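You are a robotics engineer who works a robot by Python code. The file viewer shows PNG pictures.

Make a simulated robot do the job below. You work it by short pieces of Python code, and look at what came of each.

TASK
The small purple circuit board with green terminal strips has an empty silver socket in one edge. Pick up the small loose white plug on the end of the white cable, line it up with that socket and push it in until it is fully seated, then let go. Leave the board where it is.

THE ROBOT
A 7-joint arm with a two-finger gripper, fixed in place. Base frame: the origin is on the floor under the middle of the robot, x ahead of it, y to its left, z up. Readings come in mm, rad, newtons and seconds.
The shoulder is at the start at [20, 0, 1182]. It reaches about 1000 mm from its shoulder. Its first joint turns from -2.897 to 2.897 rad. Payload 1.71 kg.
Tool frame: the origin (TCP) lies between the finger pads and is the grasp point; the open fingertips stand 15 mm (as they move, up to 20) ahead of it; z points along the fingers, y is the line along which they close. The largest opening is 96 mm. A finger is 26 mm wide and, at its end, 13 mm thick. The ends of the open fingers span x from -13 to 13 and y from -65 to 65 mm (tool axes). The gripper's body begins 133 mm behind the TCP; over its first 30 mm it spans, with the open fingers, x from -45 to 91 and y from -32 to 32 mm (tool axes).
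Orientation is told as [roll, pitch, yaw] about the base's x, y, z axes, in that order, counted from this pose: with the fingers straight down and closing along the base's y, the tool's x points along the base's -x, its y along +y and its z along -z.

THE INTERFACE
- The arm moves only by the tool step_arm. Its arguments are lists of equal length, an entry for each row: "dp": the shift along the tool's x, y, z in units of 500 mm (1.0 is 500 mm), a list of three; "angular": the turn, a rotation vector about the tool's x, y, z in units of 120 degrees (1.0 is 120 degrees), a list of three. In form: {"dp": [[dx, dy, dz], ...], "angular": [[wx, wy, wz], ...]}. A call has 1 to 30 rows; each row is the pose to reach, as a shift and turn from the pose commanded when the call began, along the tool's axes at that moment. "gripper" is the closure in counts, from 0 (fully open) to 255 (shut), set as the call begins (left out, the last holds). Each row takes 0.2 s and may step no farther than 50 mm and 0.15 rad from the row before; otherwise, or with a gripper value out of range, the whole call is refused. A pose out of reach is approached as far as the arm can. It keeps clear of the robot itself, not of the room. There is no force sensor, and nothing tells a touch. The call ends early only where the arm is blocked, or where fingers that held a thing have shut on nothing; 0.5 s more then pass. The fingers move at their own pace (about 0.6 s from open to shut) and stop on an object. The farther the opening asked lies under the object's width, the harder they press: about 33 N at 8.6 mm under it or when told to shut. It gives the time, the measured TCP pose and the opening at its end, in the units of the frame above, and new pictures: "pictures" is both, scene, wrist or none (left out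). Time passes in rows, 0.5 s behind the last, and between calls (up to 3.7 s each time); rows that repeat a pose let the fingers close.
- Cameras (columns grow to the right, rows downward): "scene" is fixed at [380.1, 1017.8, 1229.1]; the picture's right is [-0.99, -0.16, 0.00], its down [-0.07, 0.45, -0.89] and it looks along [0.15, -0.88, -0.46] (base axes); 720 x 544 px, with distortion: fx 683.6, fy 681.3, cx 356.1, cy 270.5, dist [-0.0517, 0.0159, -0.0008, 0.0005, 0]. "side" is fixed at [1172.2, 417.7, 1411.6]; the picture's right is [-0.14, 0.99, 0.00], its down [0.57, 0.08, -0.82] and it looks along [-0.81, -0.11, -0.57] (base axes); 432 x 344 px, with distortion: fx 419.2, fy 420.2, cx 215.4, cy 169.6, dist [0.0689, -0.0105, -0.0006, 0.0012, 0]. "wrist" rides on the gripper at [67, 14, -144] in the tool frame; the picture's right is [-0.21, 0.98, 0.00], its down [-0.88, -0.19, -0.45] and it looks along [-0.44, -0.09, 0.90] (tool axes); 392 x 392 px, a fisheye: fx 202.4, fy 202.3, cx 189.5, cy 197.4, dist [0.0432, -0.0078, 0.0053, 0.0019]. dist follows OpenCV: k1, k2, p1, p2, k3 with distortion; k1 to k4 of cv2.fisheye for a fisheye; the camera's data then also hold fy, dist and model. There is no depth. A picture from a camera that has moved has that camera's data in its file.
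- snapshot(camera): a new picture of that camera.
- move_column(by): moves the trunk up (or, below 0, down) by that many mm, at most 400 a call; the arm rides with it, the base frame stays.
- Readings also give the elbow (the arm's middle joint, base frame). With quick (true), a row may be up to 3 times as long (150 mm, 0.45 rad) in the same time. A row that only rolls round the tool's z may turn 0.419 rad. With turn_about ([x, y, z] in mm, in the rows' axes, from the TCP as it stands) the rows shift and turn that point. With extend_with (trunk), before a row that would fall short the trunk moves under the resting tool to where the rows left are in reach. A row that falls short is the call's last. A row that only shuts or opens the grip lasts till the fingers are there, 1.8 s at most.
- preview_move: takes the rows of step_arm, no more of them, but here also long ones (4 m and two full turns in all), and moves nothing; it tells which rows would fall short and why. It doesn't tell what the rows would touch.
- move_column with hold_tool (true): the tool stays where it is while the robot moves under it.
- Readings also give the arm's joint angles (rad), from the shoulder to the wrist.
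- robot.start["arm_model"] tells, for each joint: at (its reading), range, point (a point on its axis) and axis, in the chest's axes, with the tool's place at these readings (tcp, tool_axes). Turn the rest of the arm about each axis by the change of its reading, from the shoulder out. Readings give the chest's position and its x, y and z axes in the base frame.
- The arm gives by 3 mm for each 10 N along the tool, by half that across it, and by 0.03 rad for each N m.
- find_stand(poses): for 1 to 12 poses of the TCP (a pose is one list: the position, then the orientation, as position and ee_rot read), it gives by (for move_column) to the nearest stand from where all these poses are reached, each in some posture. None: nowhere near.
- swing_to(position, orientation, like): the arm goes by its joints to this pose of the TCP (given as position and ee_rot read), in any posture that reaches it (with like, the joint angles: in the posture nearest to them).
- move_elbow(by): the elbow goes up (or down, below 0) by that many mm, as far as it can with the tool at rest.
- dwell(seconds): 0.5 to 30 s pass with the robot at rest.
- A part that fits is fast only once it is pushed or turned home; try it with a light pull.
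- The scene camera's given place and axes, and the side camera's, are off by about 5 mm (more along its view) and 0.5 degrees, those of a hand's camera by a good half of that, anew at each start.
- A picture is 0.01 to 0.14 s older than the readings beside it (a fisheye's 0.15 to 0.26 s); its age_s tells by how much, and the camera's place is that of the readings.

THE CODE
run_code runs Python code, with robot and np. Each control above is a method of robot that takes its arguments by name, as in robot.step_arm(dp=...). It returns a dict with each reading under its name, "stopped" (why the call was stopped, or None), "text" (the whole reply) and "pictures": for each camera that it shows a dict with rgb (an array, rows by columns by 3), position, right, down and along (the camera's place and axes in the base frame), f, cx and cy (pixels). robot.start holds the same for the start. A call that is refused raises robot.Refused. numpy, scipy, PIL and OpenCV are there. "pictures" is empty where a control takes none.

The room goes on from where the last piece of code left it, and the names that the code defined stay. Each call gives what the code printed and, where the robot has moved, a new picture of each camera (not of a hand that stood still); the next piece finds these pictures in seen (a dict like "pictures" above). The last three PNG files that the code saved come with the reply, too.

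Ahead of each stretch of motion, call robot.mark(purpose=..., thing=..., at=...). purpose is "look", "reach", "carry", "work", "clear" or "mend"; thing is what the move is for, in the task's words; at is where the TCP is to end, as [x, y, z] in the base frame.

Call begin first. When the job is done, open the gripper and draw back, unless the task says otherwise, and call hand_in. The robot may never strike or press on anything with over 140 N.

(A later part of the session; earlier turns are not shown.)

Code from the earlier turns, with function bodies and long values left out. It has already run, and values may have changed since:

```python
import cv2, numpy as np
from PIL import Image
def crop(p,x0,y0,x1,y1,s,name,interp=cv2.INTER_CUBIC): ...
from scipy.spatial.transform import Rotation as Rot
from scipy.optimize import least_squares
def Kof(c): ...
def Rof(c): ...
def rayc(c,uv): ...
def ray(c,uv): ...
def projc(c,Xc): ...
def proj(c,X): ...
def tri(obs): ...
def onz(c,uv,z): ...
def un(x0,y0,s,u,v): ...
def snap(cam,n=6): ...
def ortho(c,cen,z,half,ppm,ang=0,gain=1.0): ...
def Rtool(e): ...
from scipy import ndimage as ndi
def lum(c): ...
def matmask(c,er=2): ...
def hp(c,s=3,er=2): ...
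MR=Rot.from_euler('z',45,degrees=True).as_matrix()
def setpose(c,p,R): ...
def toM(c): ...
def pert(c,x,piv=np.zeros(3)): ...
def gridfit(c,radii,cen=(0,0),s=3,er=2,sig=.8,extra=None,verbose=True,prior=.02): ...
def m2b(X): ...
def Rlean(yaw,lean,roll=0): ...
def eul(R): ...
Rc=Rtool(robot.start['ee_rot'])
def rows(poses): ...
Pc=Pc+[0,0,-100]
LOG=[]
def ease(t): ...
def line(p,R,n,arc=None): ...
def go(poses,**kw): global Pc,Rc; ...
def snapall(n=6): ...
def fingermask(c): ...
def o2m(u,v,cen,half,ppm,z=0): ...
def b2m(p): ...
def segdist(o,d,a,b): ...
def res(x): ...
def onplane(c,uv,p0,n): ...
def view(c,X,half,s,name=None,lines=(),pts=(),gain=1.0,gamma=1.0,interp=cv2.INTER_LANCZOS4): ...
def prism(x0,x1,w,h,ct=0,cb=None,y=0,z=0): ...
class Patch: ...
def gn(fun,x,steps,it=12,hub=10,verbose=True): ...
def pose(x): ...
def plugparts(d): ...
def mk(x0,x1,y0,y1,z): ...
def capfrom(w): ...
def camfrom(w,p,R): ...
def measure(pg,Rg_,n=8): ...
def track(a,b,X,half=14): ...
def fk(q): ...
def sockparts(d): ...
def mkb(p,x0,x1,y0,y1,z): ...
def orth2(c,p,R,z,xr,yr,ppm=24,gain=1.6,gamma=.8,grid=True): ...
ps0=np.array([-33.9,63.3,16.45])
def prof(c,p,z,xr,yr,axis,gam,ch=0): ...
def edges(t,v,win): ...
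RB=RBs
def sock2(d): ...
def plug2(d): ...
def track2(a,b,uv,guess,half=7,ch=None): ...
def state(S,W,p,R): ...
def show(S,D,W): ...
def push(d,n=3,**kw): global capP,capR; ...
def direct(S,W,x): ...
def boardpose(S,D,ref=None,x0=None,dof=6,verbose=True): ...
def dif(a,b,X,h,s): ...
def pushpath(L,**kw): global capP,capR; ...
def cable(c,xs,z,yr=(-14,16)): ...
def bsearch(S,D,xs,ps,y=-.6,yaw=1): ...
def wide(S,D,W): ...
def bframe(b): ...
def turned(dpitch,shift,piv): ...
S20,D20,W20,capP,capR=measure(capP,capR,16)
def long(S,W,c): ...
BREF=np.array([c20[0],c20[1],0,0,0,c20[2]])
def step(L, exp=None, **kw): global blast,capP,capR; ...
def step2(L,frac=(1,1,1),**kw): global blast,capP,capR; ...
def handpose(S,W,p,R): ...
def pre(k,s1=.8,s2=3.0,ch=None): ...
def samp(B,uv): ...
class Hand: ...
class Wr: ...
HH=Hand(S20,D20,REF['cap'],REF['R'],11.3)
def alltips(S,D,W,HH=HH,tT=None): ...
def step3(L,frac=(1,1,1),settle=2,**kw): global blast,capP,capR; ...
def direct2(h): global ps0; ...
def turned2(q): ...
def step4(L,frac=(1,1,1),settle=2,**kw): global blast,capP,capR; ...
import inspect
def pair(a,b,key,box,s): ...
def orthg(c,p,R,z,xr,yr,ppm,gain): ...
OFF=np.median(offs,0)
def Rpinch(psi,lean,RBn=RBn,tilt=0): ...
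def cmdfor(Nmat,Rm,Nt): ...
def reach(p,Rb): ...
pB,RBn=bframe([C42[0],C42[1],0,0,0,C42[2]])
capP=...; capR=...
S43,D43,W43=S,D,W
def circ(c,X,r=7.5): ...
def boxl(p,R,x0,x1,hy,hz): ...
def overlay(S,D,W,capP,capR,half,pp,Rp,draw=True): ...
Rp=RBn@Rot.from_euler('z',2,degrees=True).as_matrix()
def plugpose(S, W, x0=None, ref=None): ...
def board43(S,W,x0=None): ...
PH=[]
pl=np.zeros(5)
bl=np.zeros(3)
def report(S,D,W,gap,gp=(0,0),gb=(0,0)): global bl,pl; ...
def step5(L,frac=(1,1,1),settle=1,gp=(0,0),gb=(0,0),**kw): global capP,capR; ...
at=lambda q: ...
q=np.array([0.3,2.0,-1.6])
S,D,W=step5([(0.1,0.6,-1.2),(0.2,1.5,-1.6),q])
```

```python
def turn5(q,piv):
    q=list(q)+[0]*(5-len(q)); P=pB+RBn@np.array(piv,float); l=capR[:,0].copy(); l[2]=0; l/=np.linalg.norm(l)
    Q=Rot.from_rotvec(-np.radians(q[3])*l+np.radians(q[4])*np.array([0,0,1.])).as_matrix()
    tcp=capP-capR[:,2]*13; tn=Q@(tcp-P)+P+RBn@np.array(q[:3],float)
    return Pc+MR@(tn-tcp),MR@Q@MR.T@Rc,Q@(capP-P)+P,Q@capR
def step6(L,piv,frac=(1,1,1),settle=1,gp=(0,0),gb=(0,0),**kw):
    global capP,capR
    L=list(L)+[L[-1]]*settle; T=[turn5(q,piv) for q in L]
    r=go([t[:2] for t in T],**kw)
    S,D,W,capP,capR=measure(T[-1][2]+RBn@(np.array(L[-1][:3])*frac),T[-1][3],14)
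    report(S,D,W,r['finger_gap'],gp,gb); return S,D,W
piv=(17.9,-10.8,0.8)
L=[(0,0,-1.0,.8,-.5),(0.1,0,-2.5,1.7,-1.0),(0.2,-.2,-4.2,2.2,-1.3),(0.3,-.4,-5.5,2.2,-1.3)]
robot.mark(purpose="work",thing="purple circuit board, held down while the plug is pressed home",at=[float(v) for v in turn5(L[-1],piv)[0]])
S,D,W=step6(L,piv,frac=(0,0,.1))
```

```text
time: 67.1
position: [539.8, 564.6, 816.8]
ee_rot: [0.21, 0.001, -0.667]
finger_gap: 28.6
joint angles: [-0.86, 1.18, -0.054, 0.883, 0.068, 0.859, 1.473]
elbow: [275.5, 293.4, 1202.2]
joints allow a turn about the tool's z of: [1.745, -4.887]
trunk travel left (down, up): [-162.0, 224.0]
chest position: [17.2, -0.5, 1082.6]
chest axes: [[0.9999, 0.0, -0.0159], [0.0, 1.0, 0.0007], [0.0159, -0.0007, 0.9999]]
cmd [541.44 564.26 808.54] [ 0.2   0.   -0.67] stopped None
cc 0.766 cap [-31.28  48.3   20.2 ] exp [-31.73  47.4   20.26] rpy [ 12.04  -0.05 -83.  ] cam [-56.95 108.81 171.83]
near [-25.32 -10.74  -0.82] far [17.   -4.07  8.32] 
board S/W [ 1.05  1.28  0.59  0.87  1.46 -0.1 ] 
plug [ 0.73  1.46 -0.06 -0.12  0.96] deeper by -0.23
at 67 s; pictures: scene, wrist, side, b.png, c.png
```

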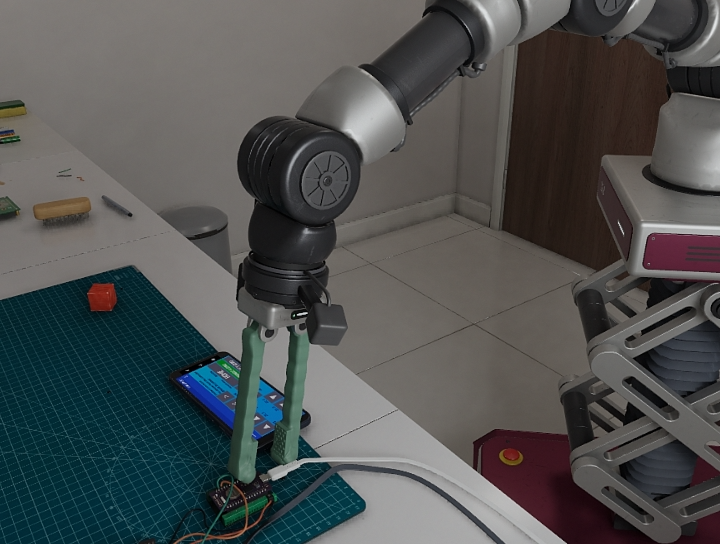

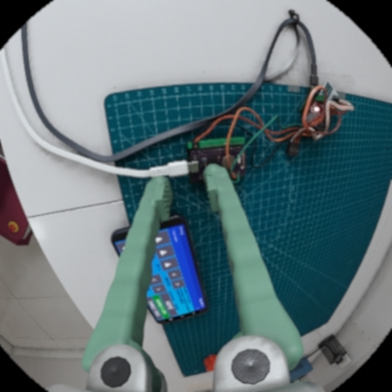

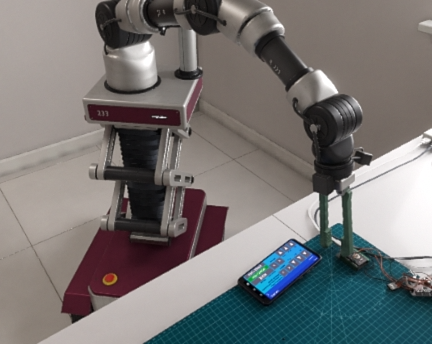

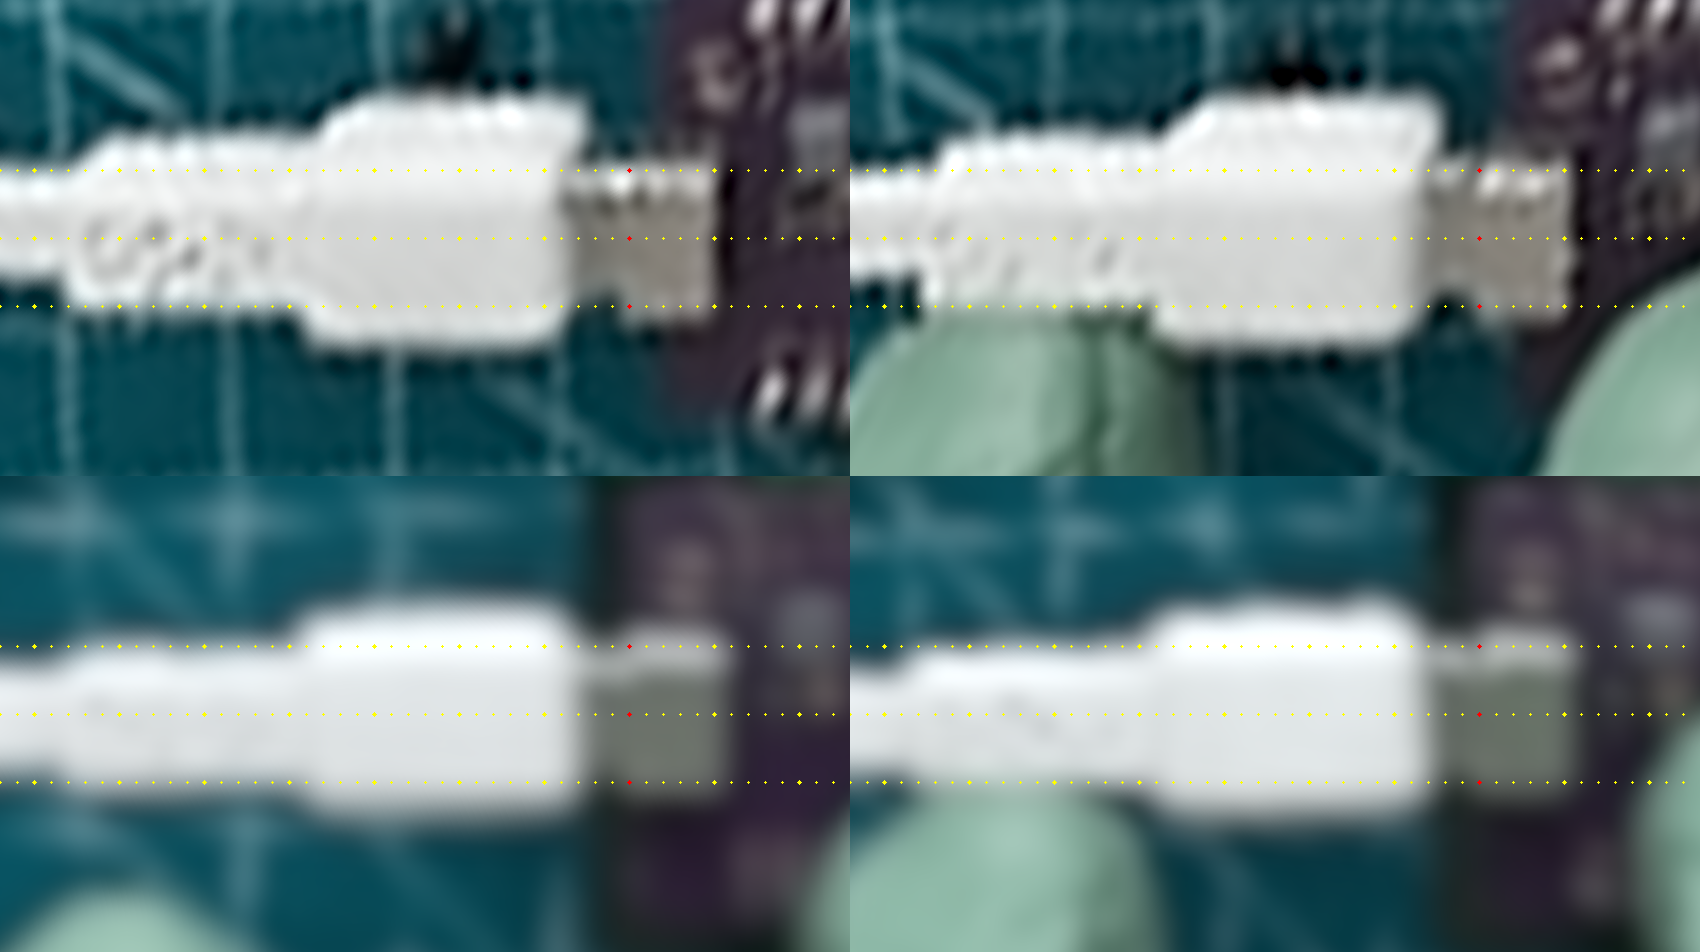

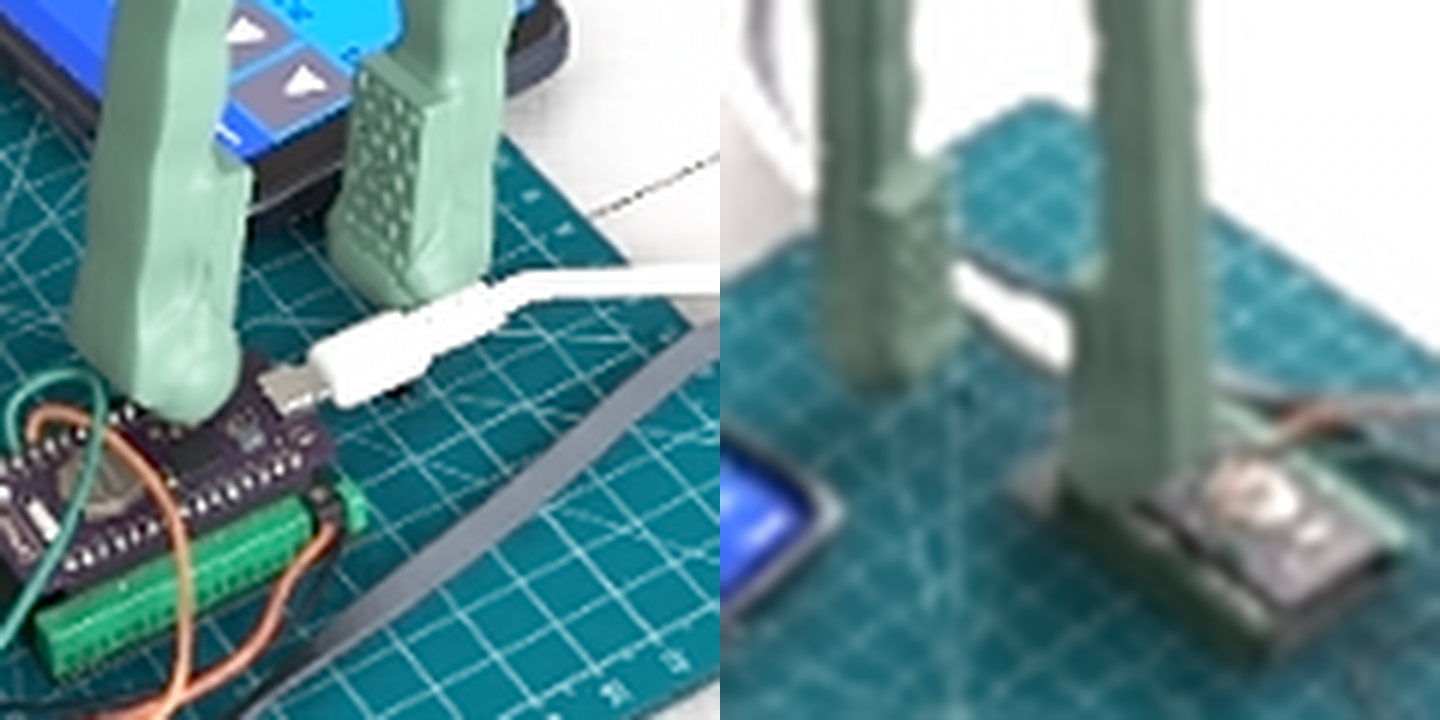

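```python
L=[(1.5,0.1,-0.8),(2.0,0.1,-1.2)]
robot.mark(purpose="work",thing="small white plug, pressed home into the silver socket",at=at(L[-1]))
S,D,W=step5(L,frac=(1,0,0),settle=2,gripper=190,gp=(1.,0))
```

```text
time: 68.0
position: [540.5, 566.6, 817.1]
ee_rot: [0.209, 0.003, -0.665]
finger_gap: 24.5
joint angles: [-0.859, 1.189, -0.052, 0.864, 0.068, 0.873, 1.471]
elbow: [273.0, 292.1, 1197.3]
joints allow a turn about the tool's z of: [1.745, -4.887]
trunk travel left (down, up): [-162.0, 224.0]
chest position: [17.1, -0.6, 1082.6]
chest axes: [[0.9999, 0.0, -0.0158], [0.0, 1.0, 0.0007], [0.0158, -0.0007, 0.9999]]
cmd [542.83 565.7  807.34] [ 0.2   0.   -0.67] stopped None
cc 0.768 cap [-29.3   48.45  20.56] exp [-29.28  48.23  20.2 ] rpy [ 12.     0.07 -82.93] cam [-54.89 108.65 172.32]
near [-21.36 -10.22  -0.01] far [16.99 -4.14  8.24] 
board S/W [ 0.98  1.37  0.36  0.96  1.4  -0.03] 
plug [ 1.06  1.48 -0.15  0.36 -0.69] deeper by 0.09
at 68 s; pictures: scene, wrist, side, b.png, c.png
```

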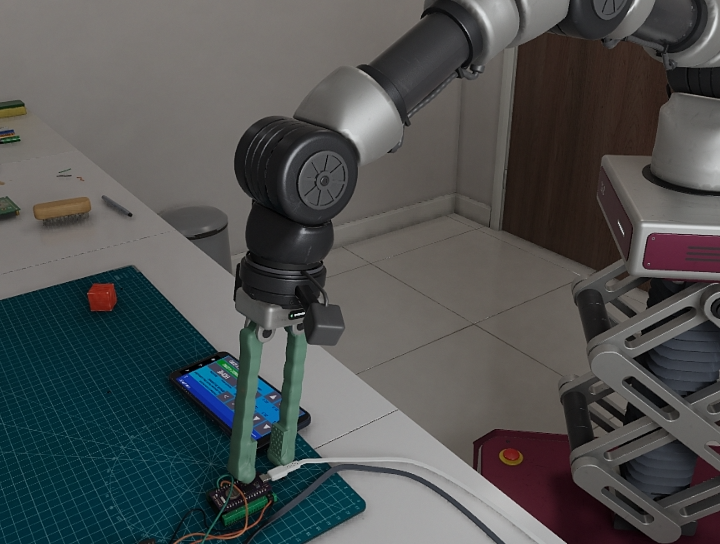

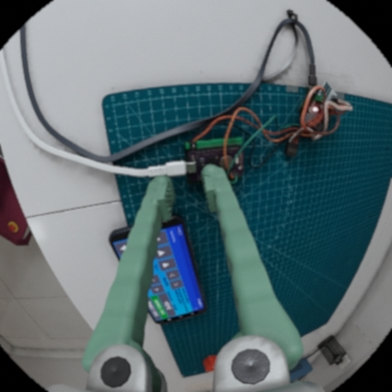

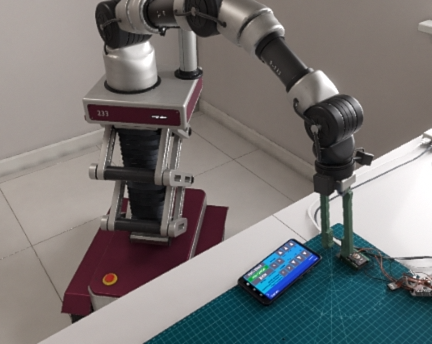

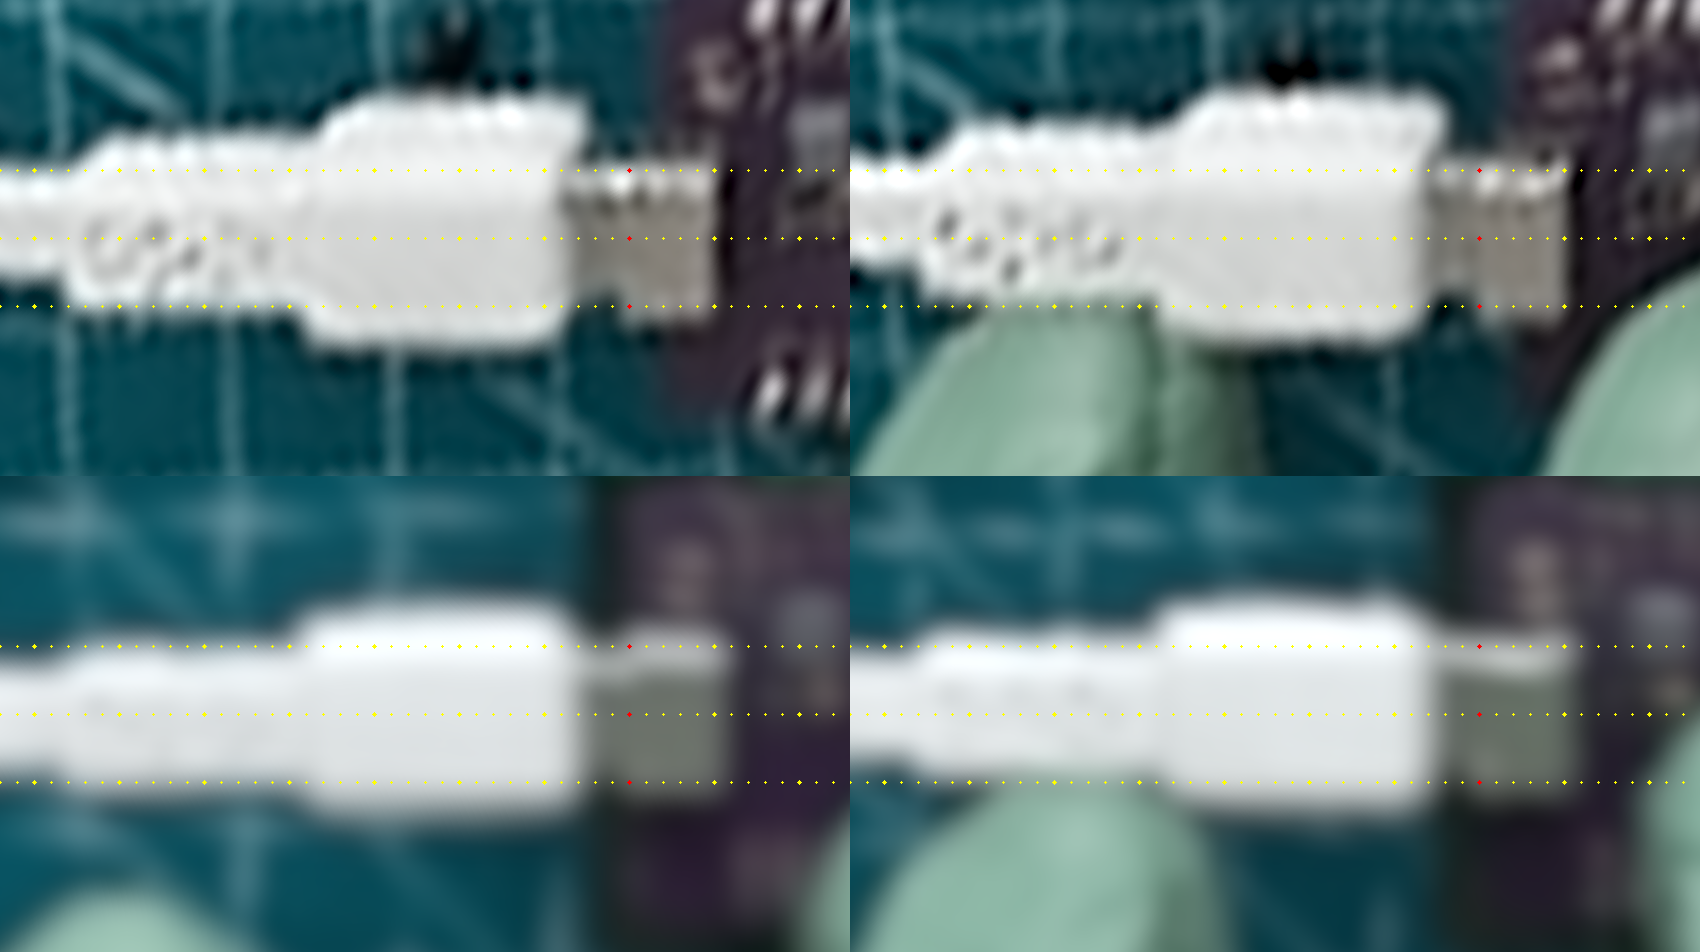

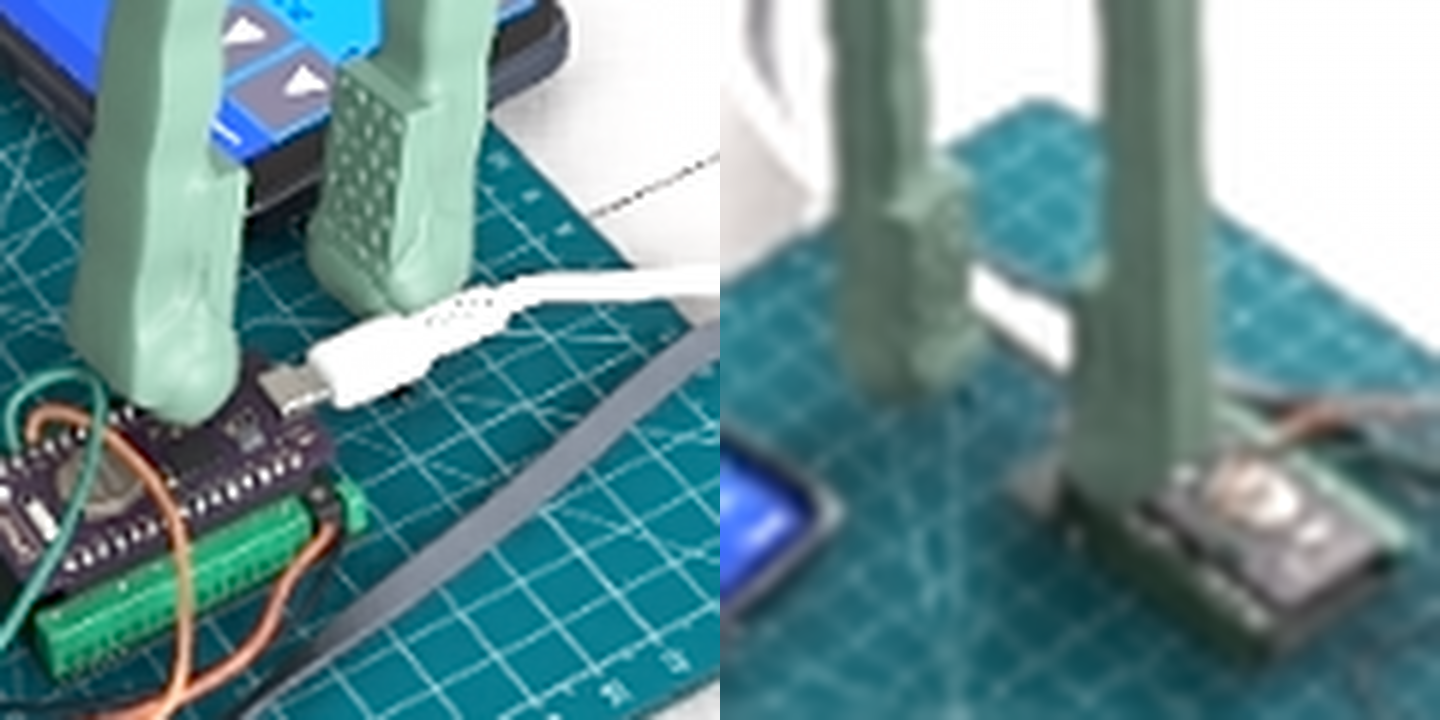

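```python
L=[(1.1,0.0,-0.3),(1.3,0.0,-0.5)]
robot.mark(purpose="work",thing="small white plug, pressed home into the silver socket",at=at(L[-1]))
S,D,W=step5(L,frac=(1,0,0),settle=2,gripper=198,gp=(.8,0))
```

```text
time: 68.9
position: [541.5, 567.0, 817.5]
ee_rot: [0.209, 0.006, -0.663]
finger_gap: 22.0
joint angles: [-0.855, 1.192, -0.051, 0.853, 0.07, 0.878, 1.466]
elbow: [277.6, 293.4, 1196.5]
joints allow a turn about the tool's z of: [1.745, -4.712]
trunk travel left (down, up): [-162.0, 224.0]
chest position: [17.0, -0.6, 1082.6]
chest axes: [[0.9999, 0.0, -0.0157], [0.0, 1.0, 0.0007], [0.0157, -0.0007, 0.9999]]
cmd [543.78 566.59 806.84] [ 0.2   0.   -0.67] stopped None
cc 0.774 cap [-27.85  48.47  20.69] exp [-28.    48.41  20.56] rpy [ 12.11   0.22 -82.76] cam [-53.86 108.15 172.59]
near [-18.71 -10.01   0.36] far [17.2  -4.23  8.17] 
board S/W [1.22 1.35 0.22 1.17 1.36 0.06] 
plug [ 1.35  1.26 -0.03  0.73 -3.79] deeper by 0.16
at 69 s; pictures: scene, wrist, side, b.png, c.png
```

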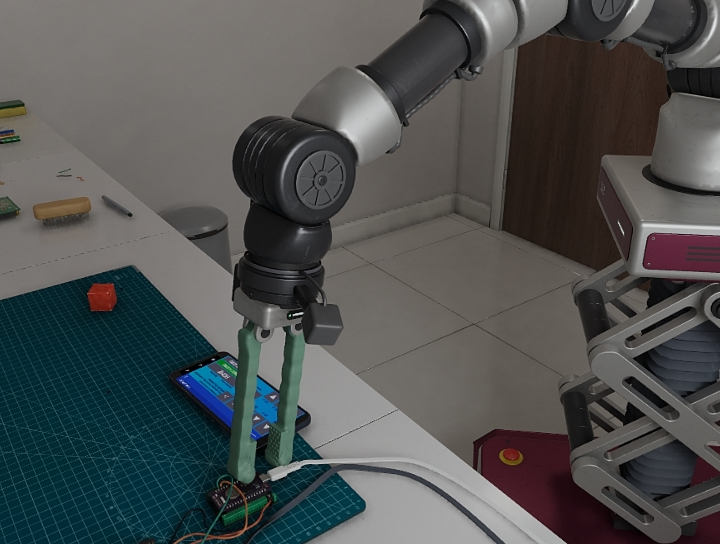

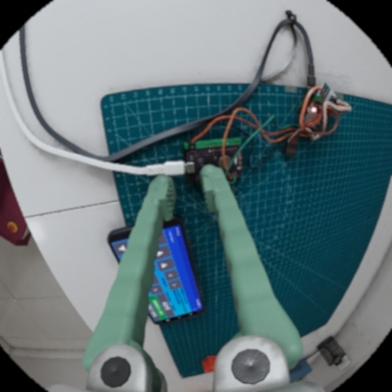

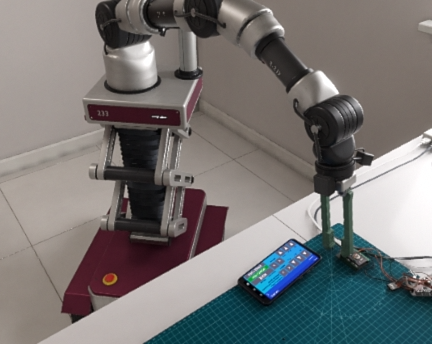

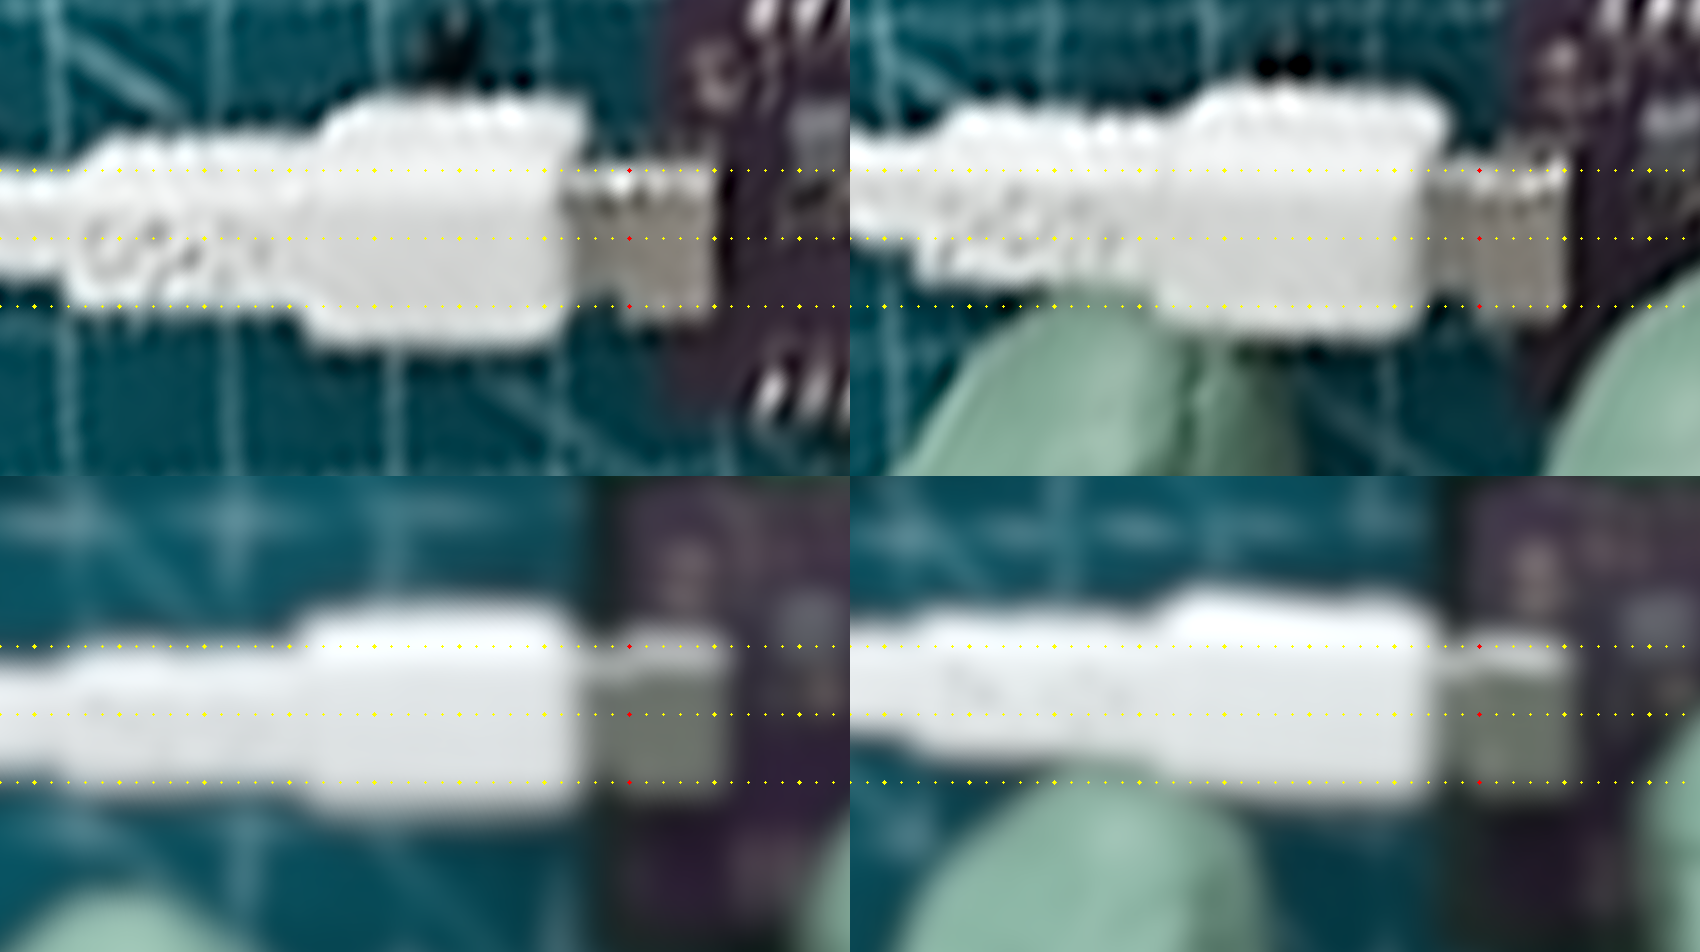

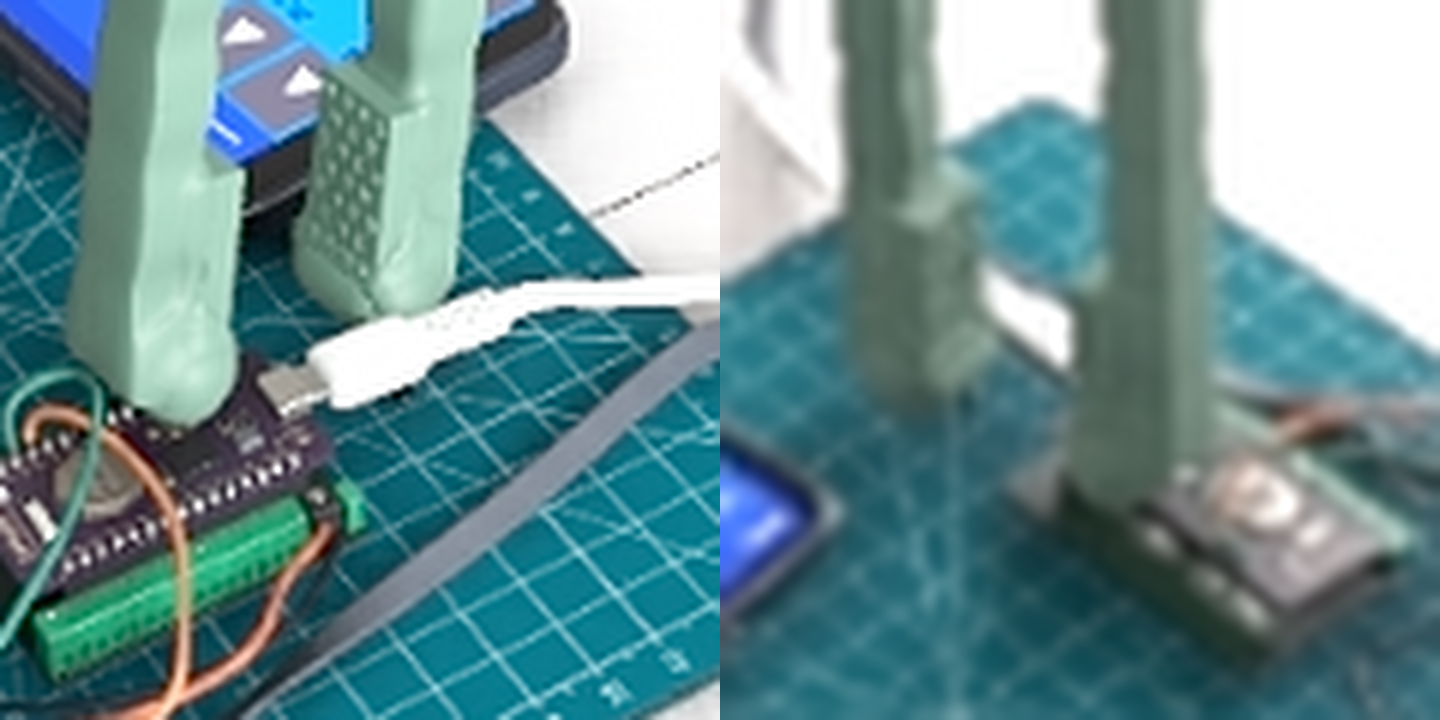

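```python
piv=(18.2,-10.1,0.8)
L=[(-2.6,0,0.3,0,-.3),(-3.3,0,0.4,0,-1.1),(-3.3,0,0.4,0,-1.8)]
robot.mark(purpose="mend",thing="small white plug, finger set behind its shoulder again",at=[float(v) for v in turn5(L[-1],piv)[0]])
pl[4]=-1.5
S,D,W=step6(L,piv,frac=(1,0,0),gripper=178)
```

```text
time: 69.8
position: [540.2, 565.4, 815.6]
ee_rot: [0.215, 0.004, -0.695]
finger_gap: 29.7
joint angles: [-0.866, 1.18, -0.063, 0.883, 0.072, 0.855, 1.501]
elbow: [273.8, 292.6, 1198.2]
joints allow a turn about the tool's z of: [1.745, -4.887]
trunk travel left (down, up): [-162.0, 224.0]
chest position: [17.4, -0.3, 1082.6]
chest axes: [[0.9999, 0.0, -0.0161], [0.0, 1.0, 0.0005], [0.0161, -0.0005, 0.9999]]
cmd [540.87 564.76 807.24] [ 0.2  0.  -0.7] stopped None
cc 0.762 cap [-29.94  48.96  19.9 ] exp [-31.19  49.15  20.69] rpy [ 12.31   0.06 -84.66] cam [-54.52 109.85 171.55]
near [-24.44  -9.46  -1.33] far [19.07 -3.9   8.24] 
board S/W [ 3.13  1.83 -0.15  3.14  1.84 -0.62] 
plug [ 3.27  3.41  0.04 22.48 -4.28] deeper by 0.13
at 71 s; pictures: scene, wrist, side, b.png, c.png
```

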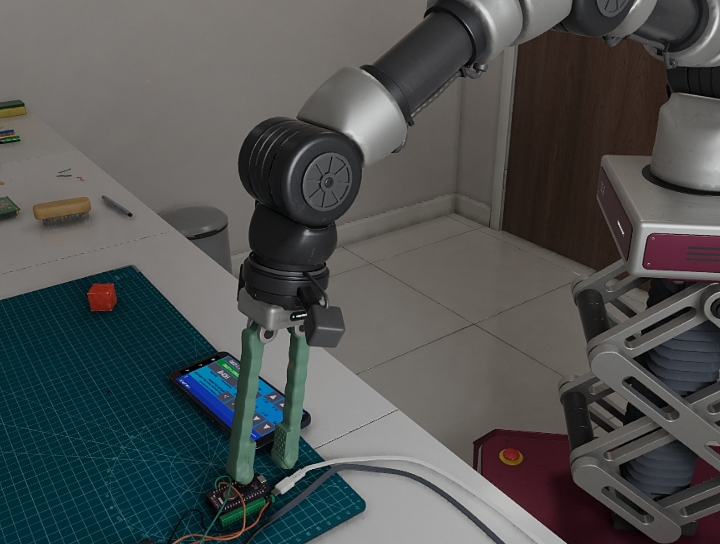

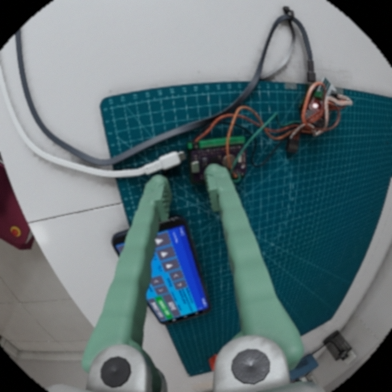

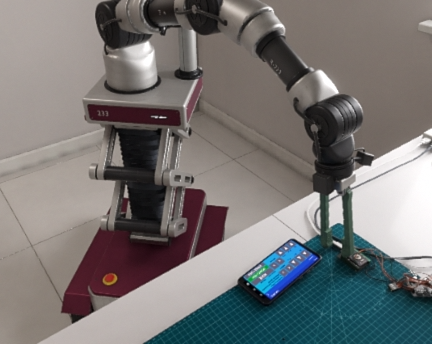

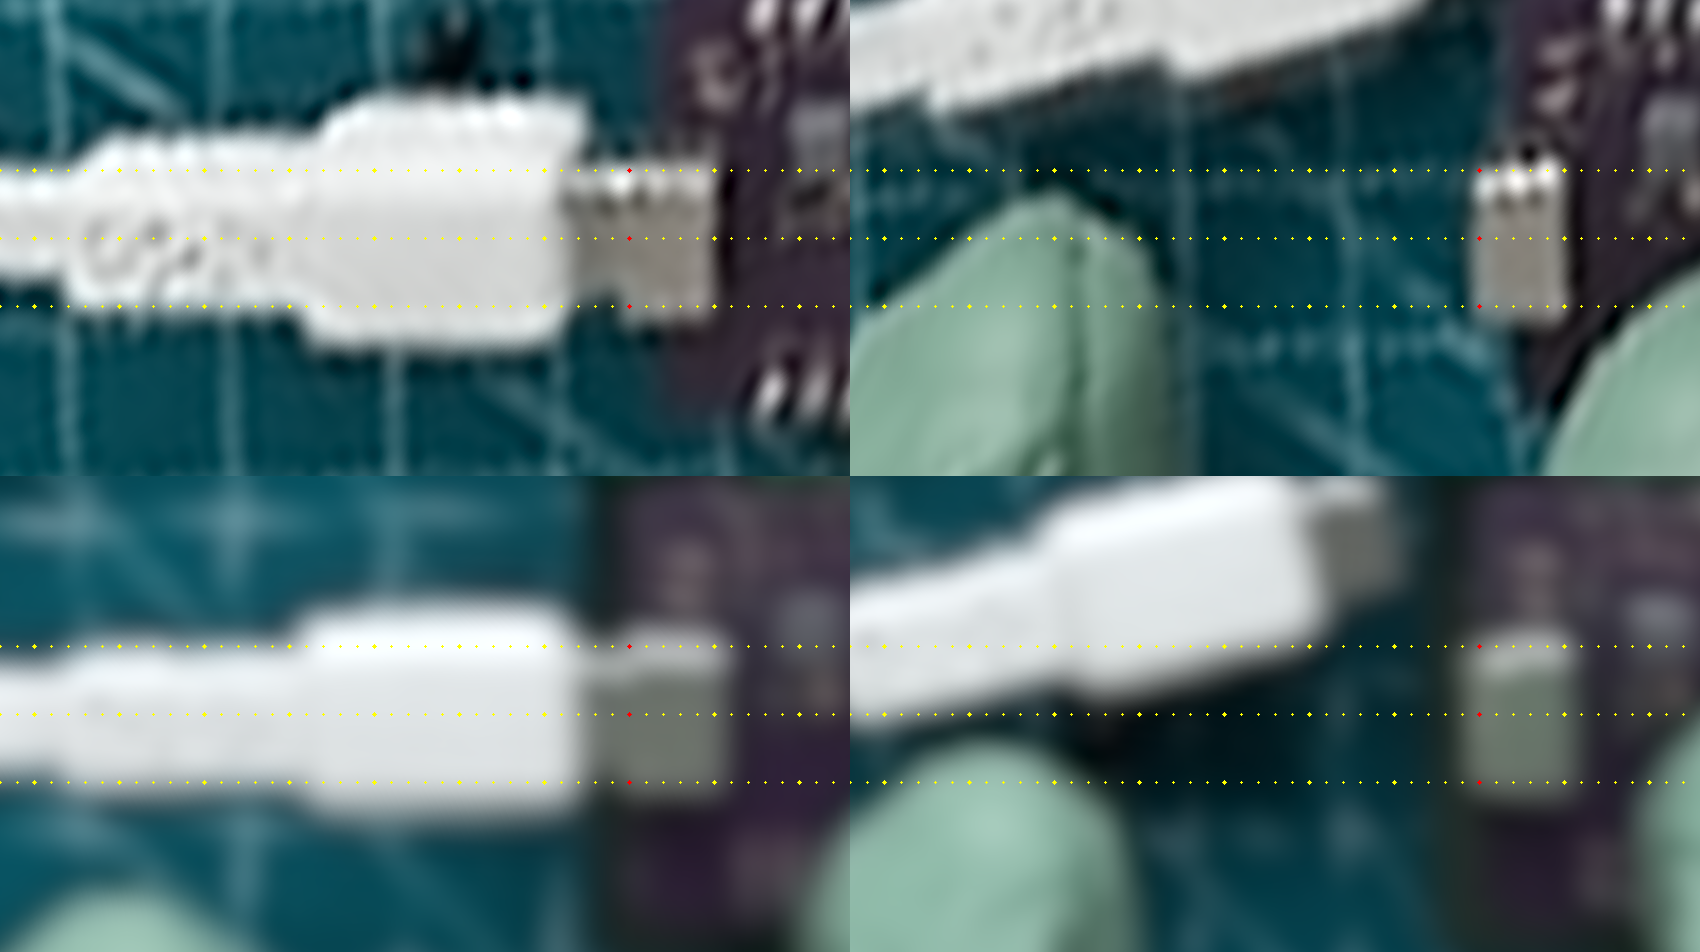

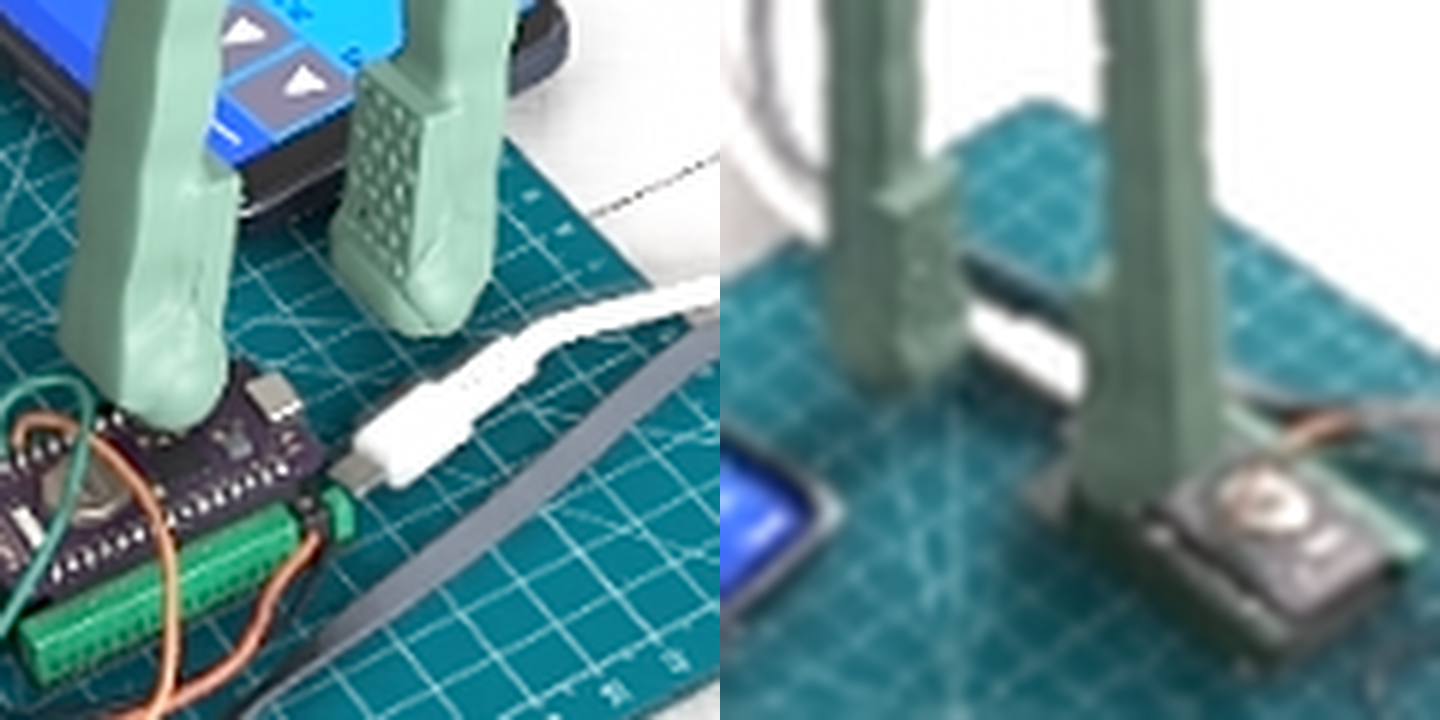

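```python
S49,D49,W49=S,D,W
ims=[orthg(c,ps0,RB,-16.45+6.5,(-45,25),35,12,g) for c,g in((S,1.3),(W,1.2))]
Image.fromarray(np.hstack(ims)).save('a.png')
for i in range(1,10):
    l=LOG[i]; print(i,l['r']['finger_gap'],l['cap'],np.degrees(eul(l['capR'])),b2m(l['Pc']))
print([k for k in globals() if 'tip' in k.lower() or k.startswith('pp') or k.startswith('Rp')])
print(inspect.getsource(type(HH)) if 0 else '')
```

```text
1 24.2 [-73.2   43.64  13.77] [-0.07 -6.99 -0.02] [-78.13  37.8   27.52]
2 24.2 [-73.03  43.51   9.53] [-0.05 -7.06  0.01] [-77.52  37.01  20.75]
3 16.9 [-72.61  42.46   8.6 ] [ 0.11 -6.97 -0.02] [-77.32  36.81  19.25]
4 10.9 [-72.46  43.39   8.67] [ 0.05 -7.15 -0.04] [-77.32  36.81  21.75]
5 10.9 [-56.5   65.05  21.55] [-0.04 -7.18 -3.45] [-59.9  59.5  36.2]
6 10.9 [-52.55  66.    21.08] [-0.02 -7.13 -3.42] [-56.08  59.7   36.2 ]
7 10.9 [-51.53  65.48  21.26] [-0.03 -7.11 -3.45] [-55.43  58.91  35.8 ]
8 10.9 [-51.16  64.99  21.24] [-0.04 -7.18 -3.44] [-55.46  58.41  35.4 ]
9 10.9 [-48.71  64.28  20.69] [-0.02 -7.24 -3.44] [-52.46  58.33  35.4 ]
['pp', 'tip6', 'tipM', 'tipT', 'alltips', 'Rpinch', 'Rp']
at 71 s; pictures: a.png
```

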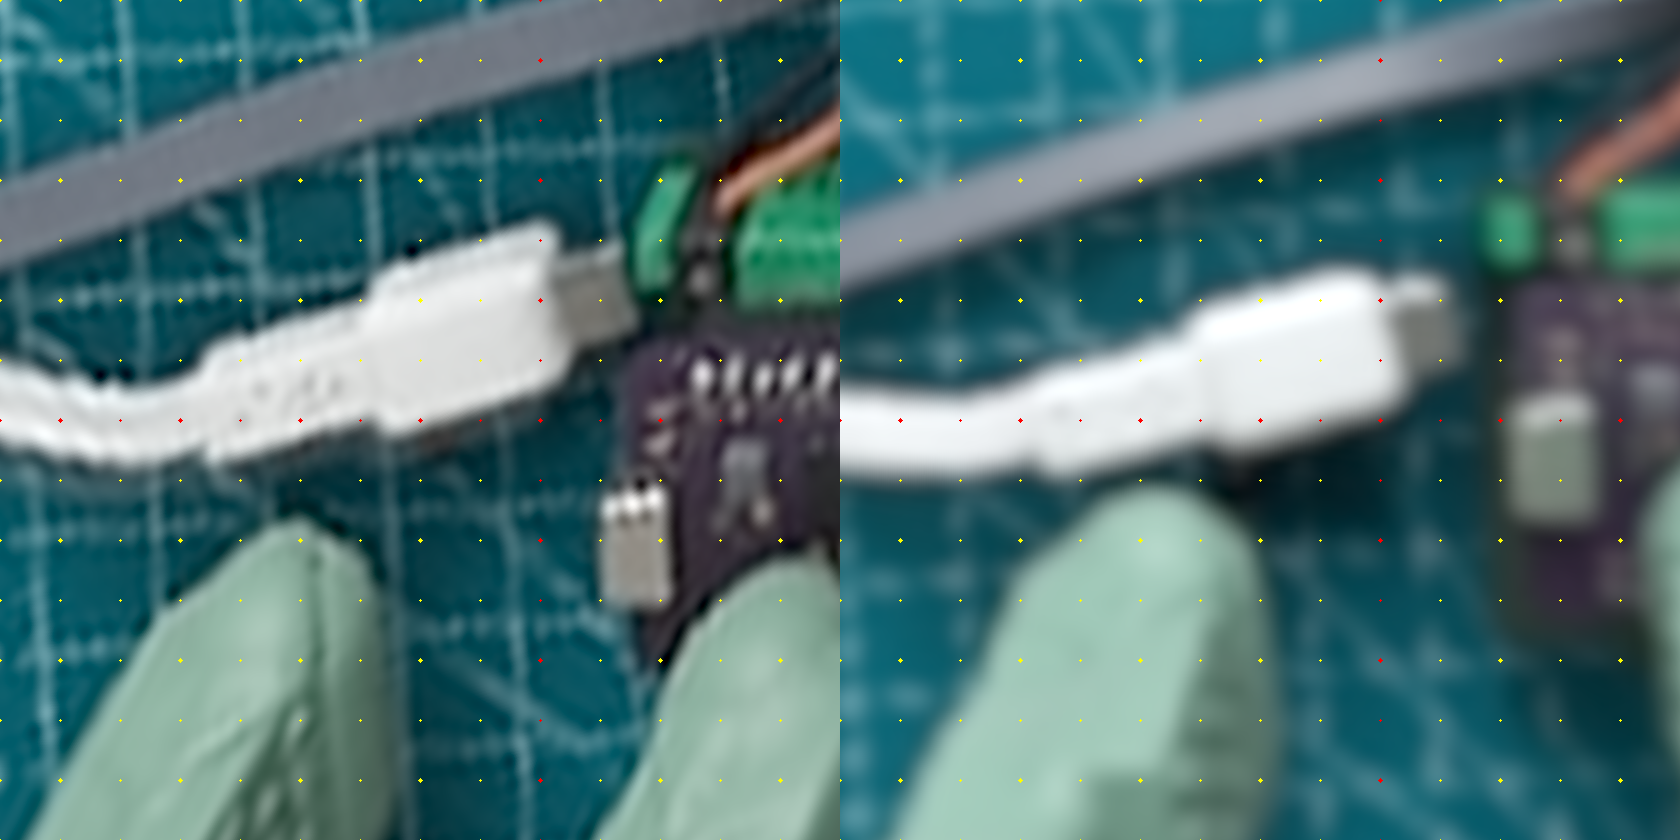

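```python
Rg=Rlean(45-3.45+14,7); Rgm=MR.T@Rg
u=np.array([np.cos(np.radians(14)),np.sin(np.radians(14)),0])
capG=ps0+RB@(np.array([1.3,6.3,0])-12.5*u); capG[2]=28
def cmdcap(cap,Rm,off=None): return m2b(cap-Rm[:,2]*13-(OFF if off is None else off))
p2=cmdcap(capG,Rgm); print(p2,Pc)
n=20; rv=Rot.from_matrix(Rc.T@Rg).as_rotvec(); print(np.linalg.norm(rv))
ztop=p2[2]+7
poses=[(Pc+[0,0,8],Rc.copy()),(Pc+[0,0,16],Rc.copy())]
n=18
for k in range(1,n+1):
    s=ease(k/n); p=Pc+(p2-Pc)*s
    up=Pc[2]+16+(ztop-Pc[2]-16)*min(1,k/2); p[2]=up+(p2[2]-ztop)*ease(np.clip((k/n-.7)/.3,0,1))
    poses.append((p,Rc@Rot.from_rotvec(rv*s).as_matrix()))
print(max(np.linalg.norm(Rot.from_matrix(a[1].T@b_[1]).as_rotvec()) for a,b_ in zip(poses,poses[1:])),[round(p[0][2],1) for p in poses])
t=robot.preview_move(**rows(poses))['text']; print(t)
if t.startswith('every'):
    robot.mark(purpose="mend",thing="small white plug, to be picked up again",at=[float(v) for v in p2])
    r=go(poses+[poses[-1]])
    S,D,W,capP,capR=measure(capG,Rgm,14)
    wide(S,D,W)
    b=boardpose(S,D,ref=(S20,D20),x0=np.array([8.5,-.5,0,0,0,1.])-BREF); print(b+BREF)
    Image.fromarray(np.hstack([orthg(c,ps0,RB,-16.45+6.5,(-45,25),35,12,g) for c,g in((S,1.3),(W,1.2))])).save('a.png')
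```

```text
[518.44 568.44 822.54] [540.87 564.76 807.24]
1.6687289642077567
0.13848848056868215 [np.float64(815.2), np.float64(823.2), np.float64(826.4), np.float64(829.5), np.float64(829.5), np.float64(829.5), np.float64(829.5), np.float64(829.5), np.float64(829.5), np.float64(829.5), np.float64(829.5), np.float64(829.5), np.float64(829.5), np.float64(829.5), np.float64(829.4), np.float64(828.4), np.float64(826.6), np.float64(824.7), np.float64(823.2), np.float64(822.5)]
every row is in reach
time: 75.0
position: [516.5, 568.3, 824.9]
ee_rot: [0.005, -0.125, 0.963]
finger_gap: 29.3
joint angles: [-0.785, 1.203, 0.222, 0.808, -0.237, 1.016, 0.002]
elbow: [289.9, 279.2, 1193.5]
joints allow a turn about the tool's z of: [3.316, -3.142]
trunk travel left (down, up): [-162.0, 224.0]
chest position: [16.5, 0.5, 1082.7]
chest axes: [[0.9999, 0.0, -0.0165], [0.0, 1.0, 0.0001], [0.0165, -0.0001, 0.9999]]
cmd [518.44 568.44 822.54] [-0.   -0.12  0.97] stopped None
cc 0.744 cap [-46.67  66.89  27.94] exp [-44.51  67.22  28.  ] rpy [ 0.28 -7.06 10.41] cam [-129.     65.17  171.22]
board 6 [ 7.14 -1.07  0.35  0.    0.53  2.54] cost 1.695
[ 8.22 -0.69  0.35  0.    0.53  1.72]
at 75 s; pictures: scene, wrist, side, c.png, a.png
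```

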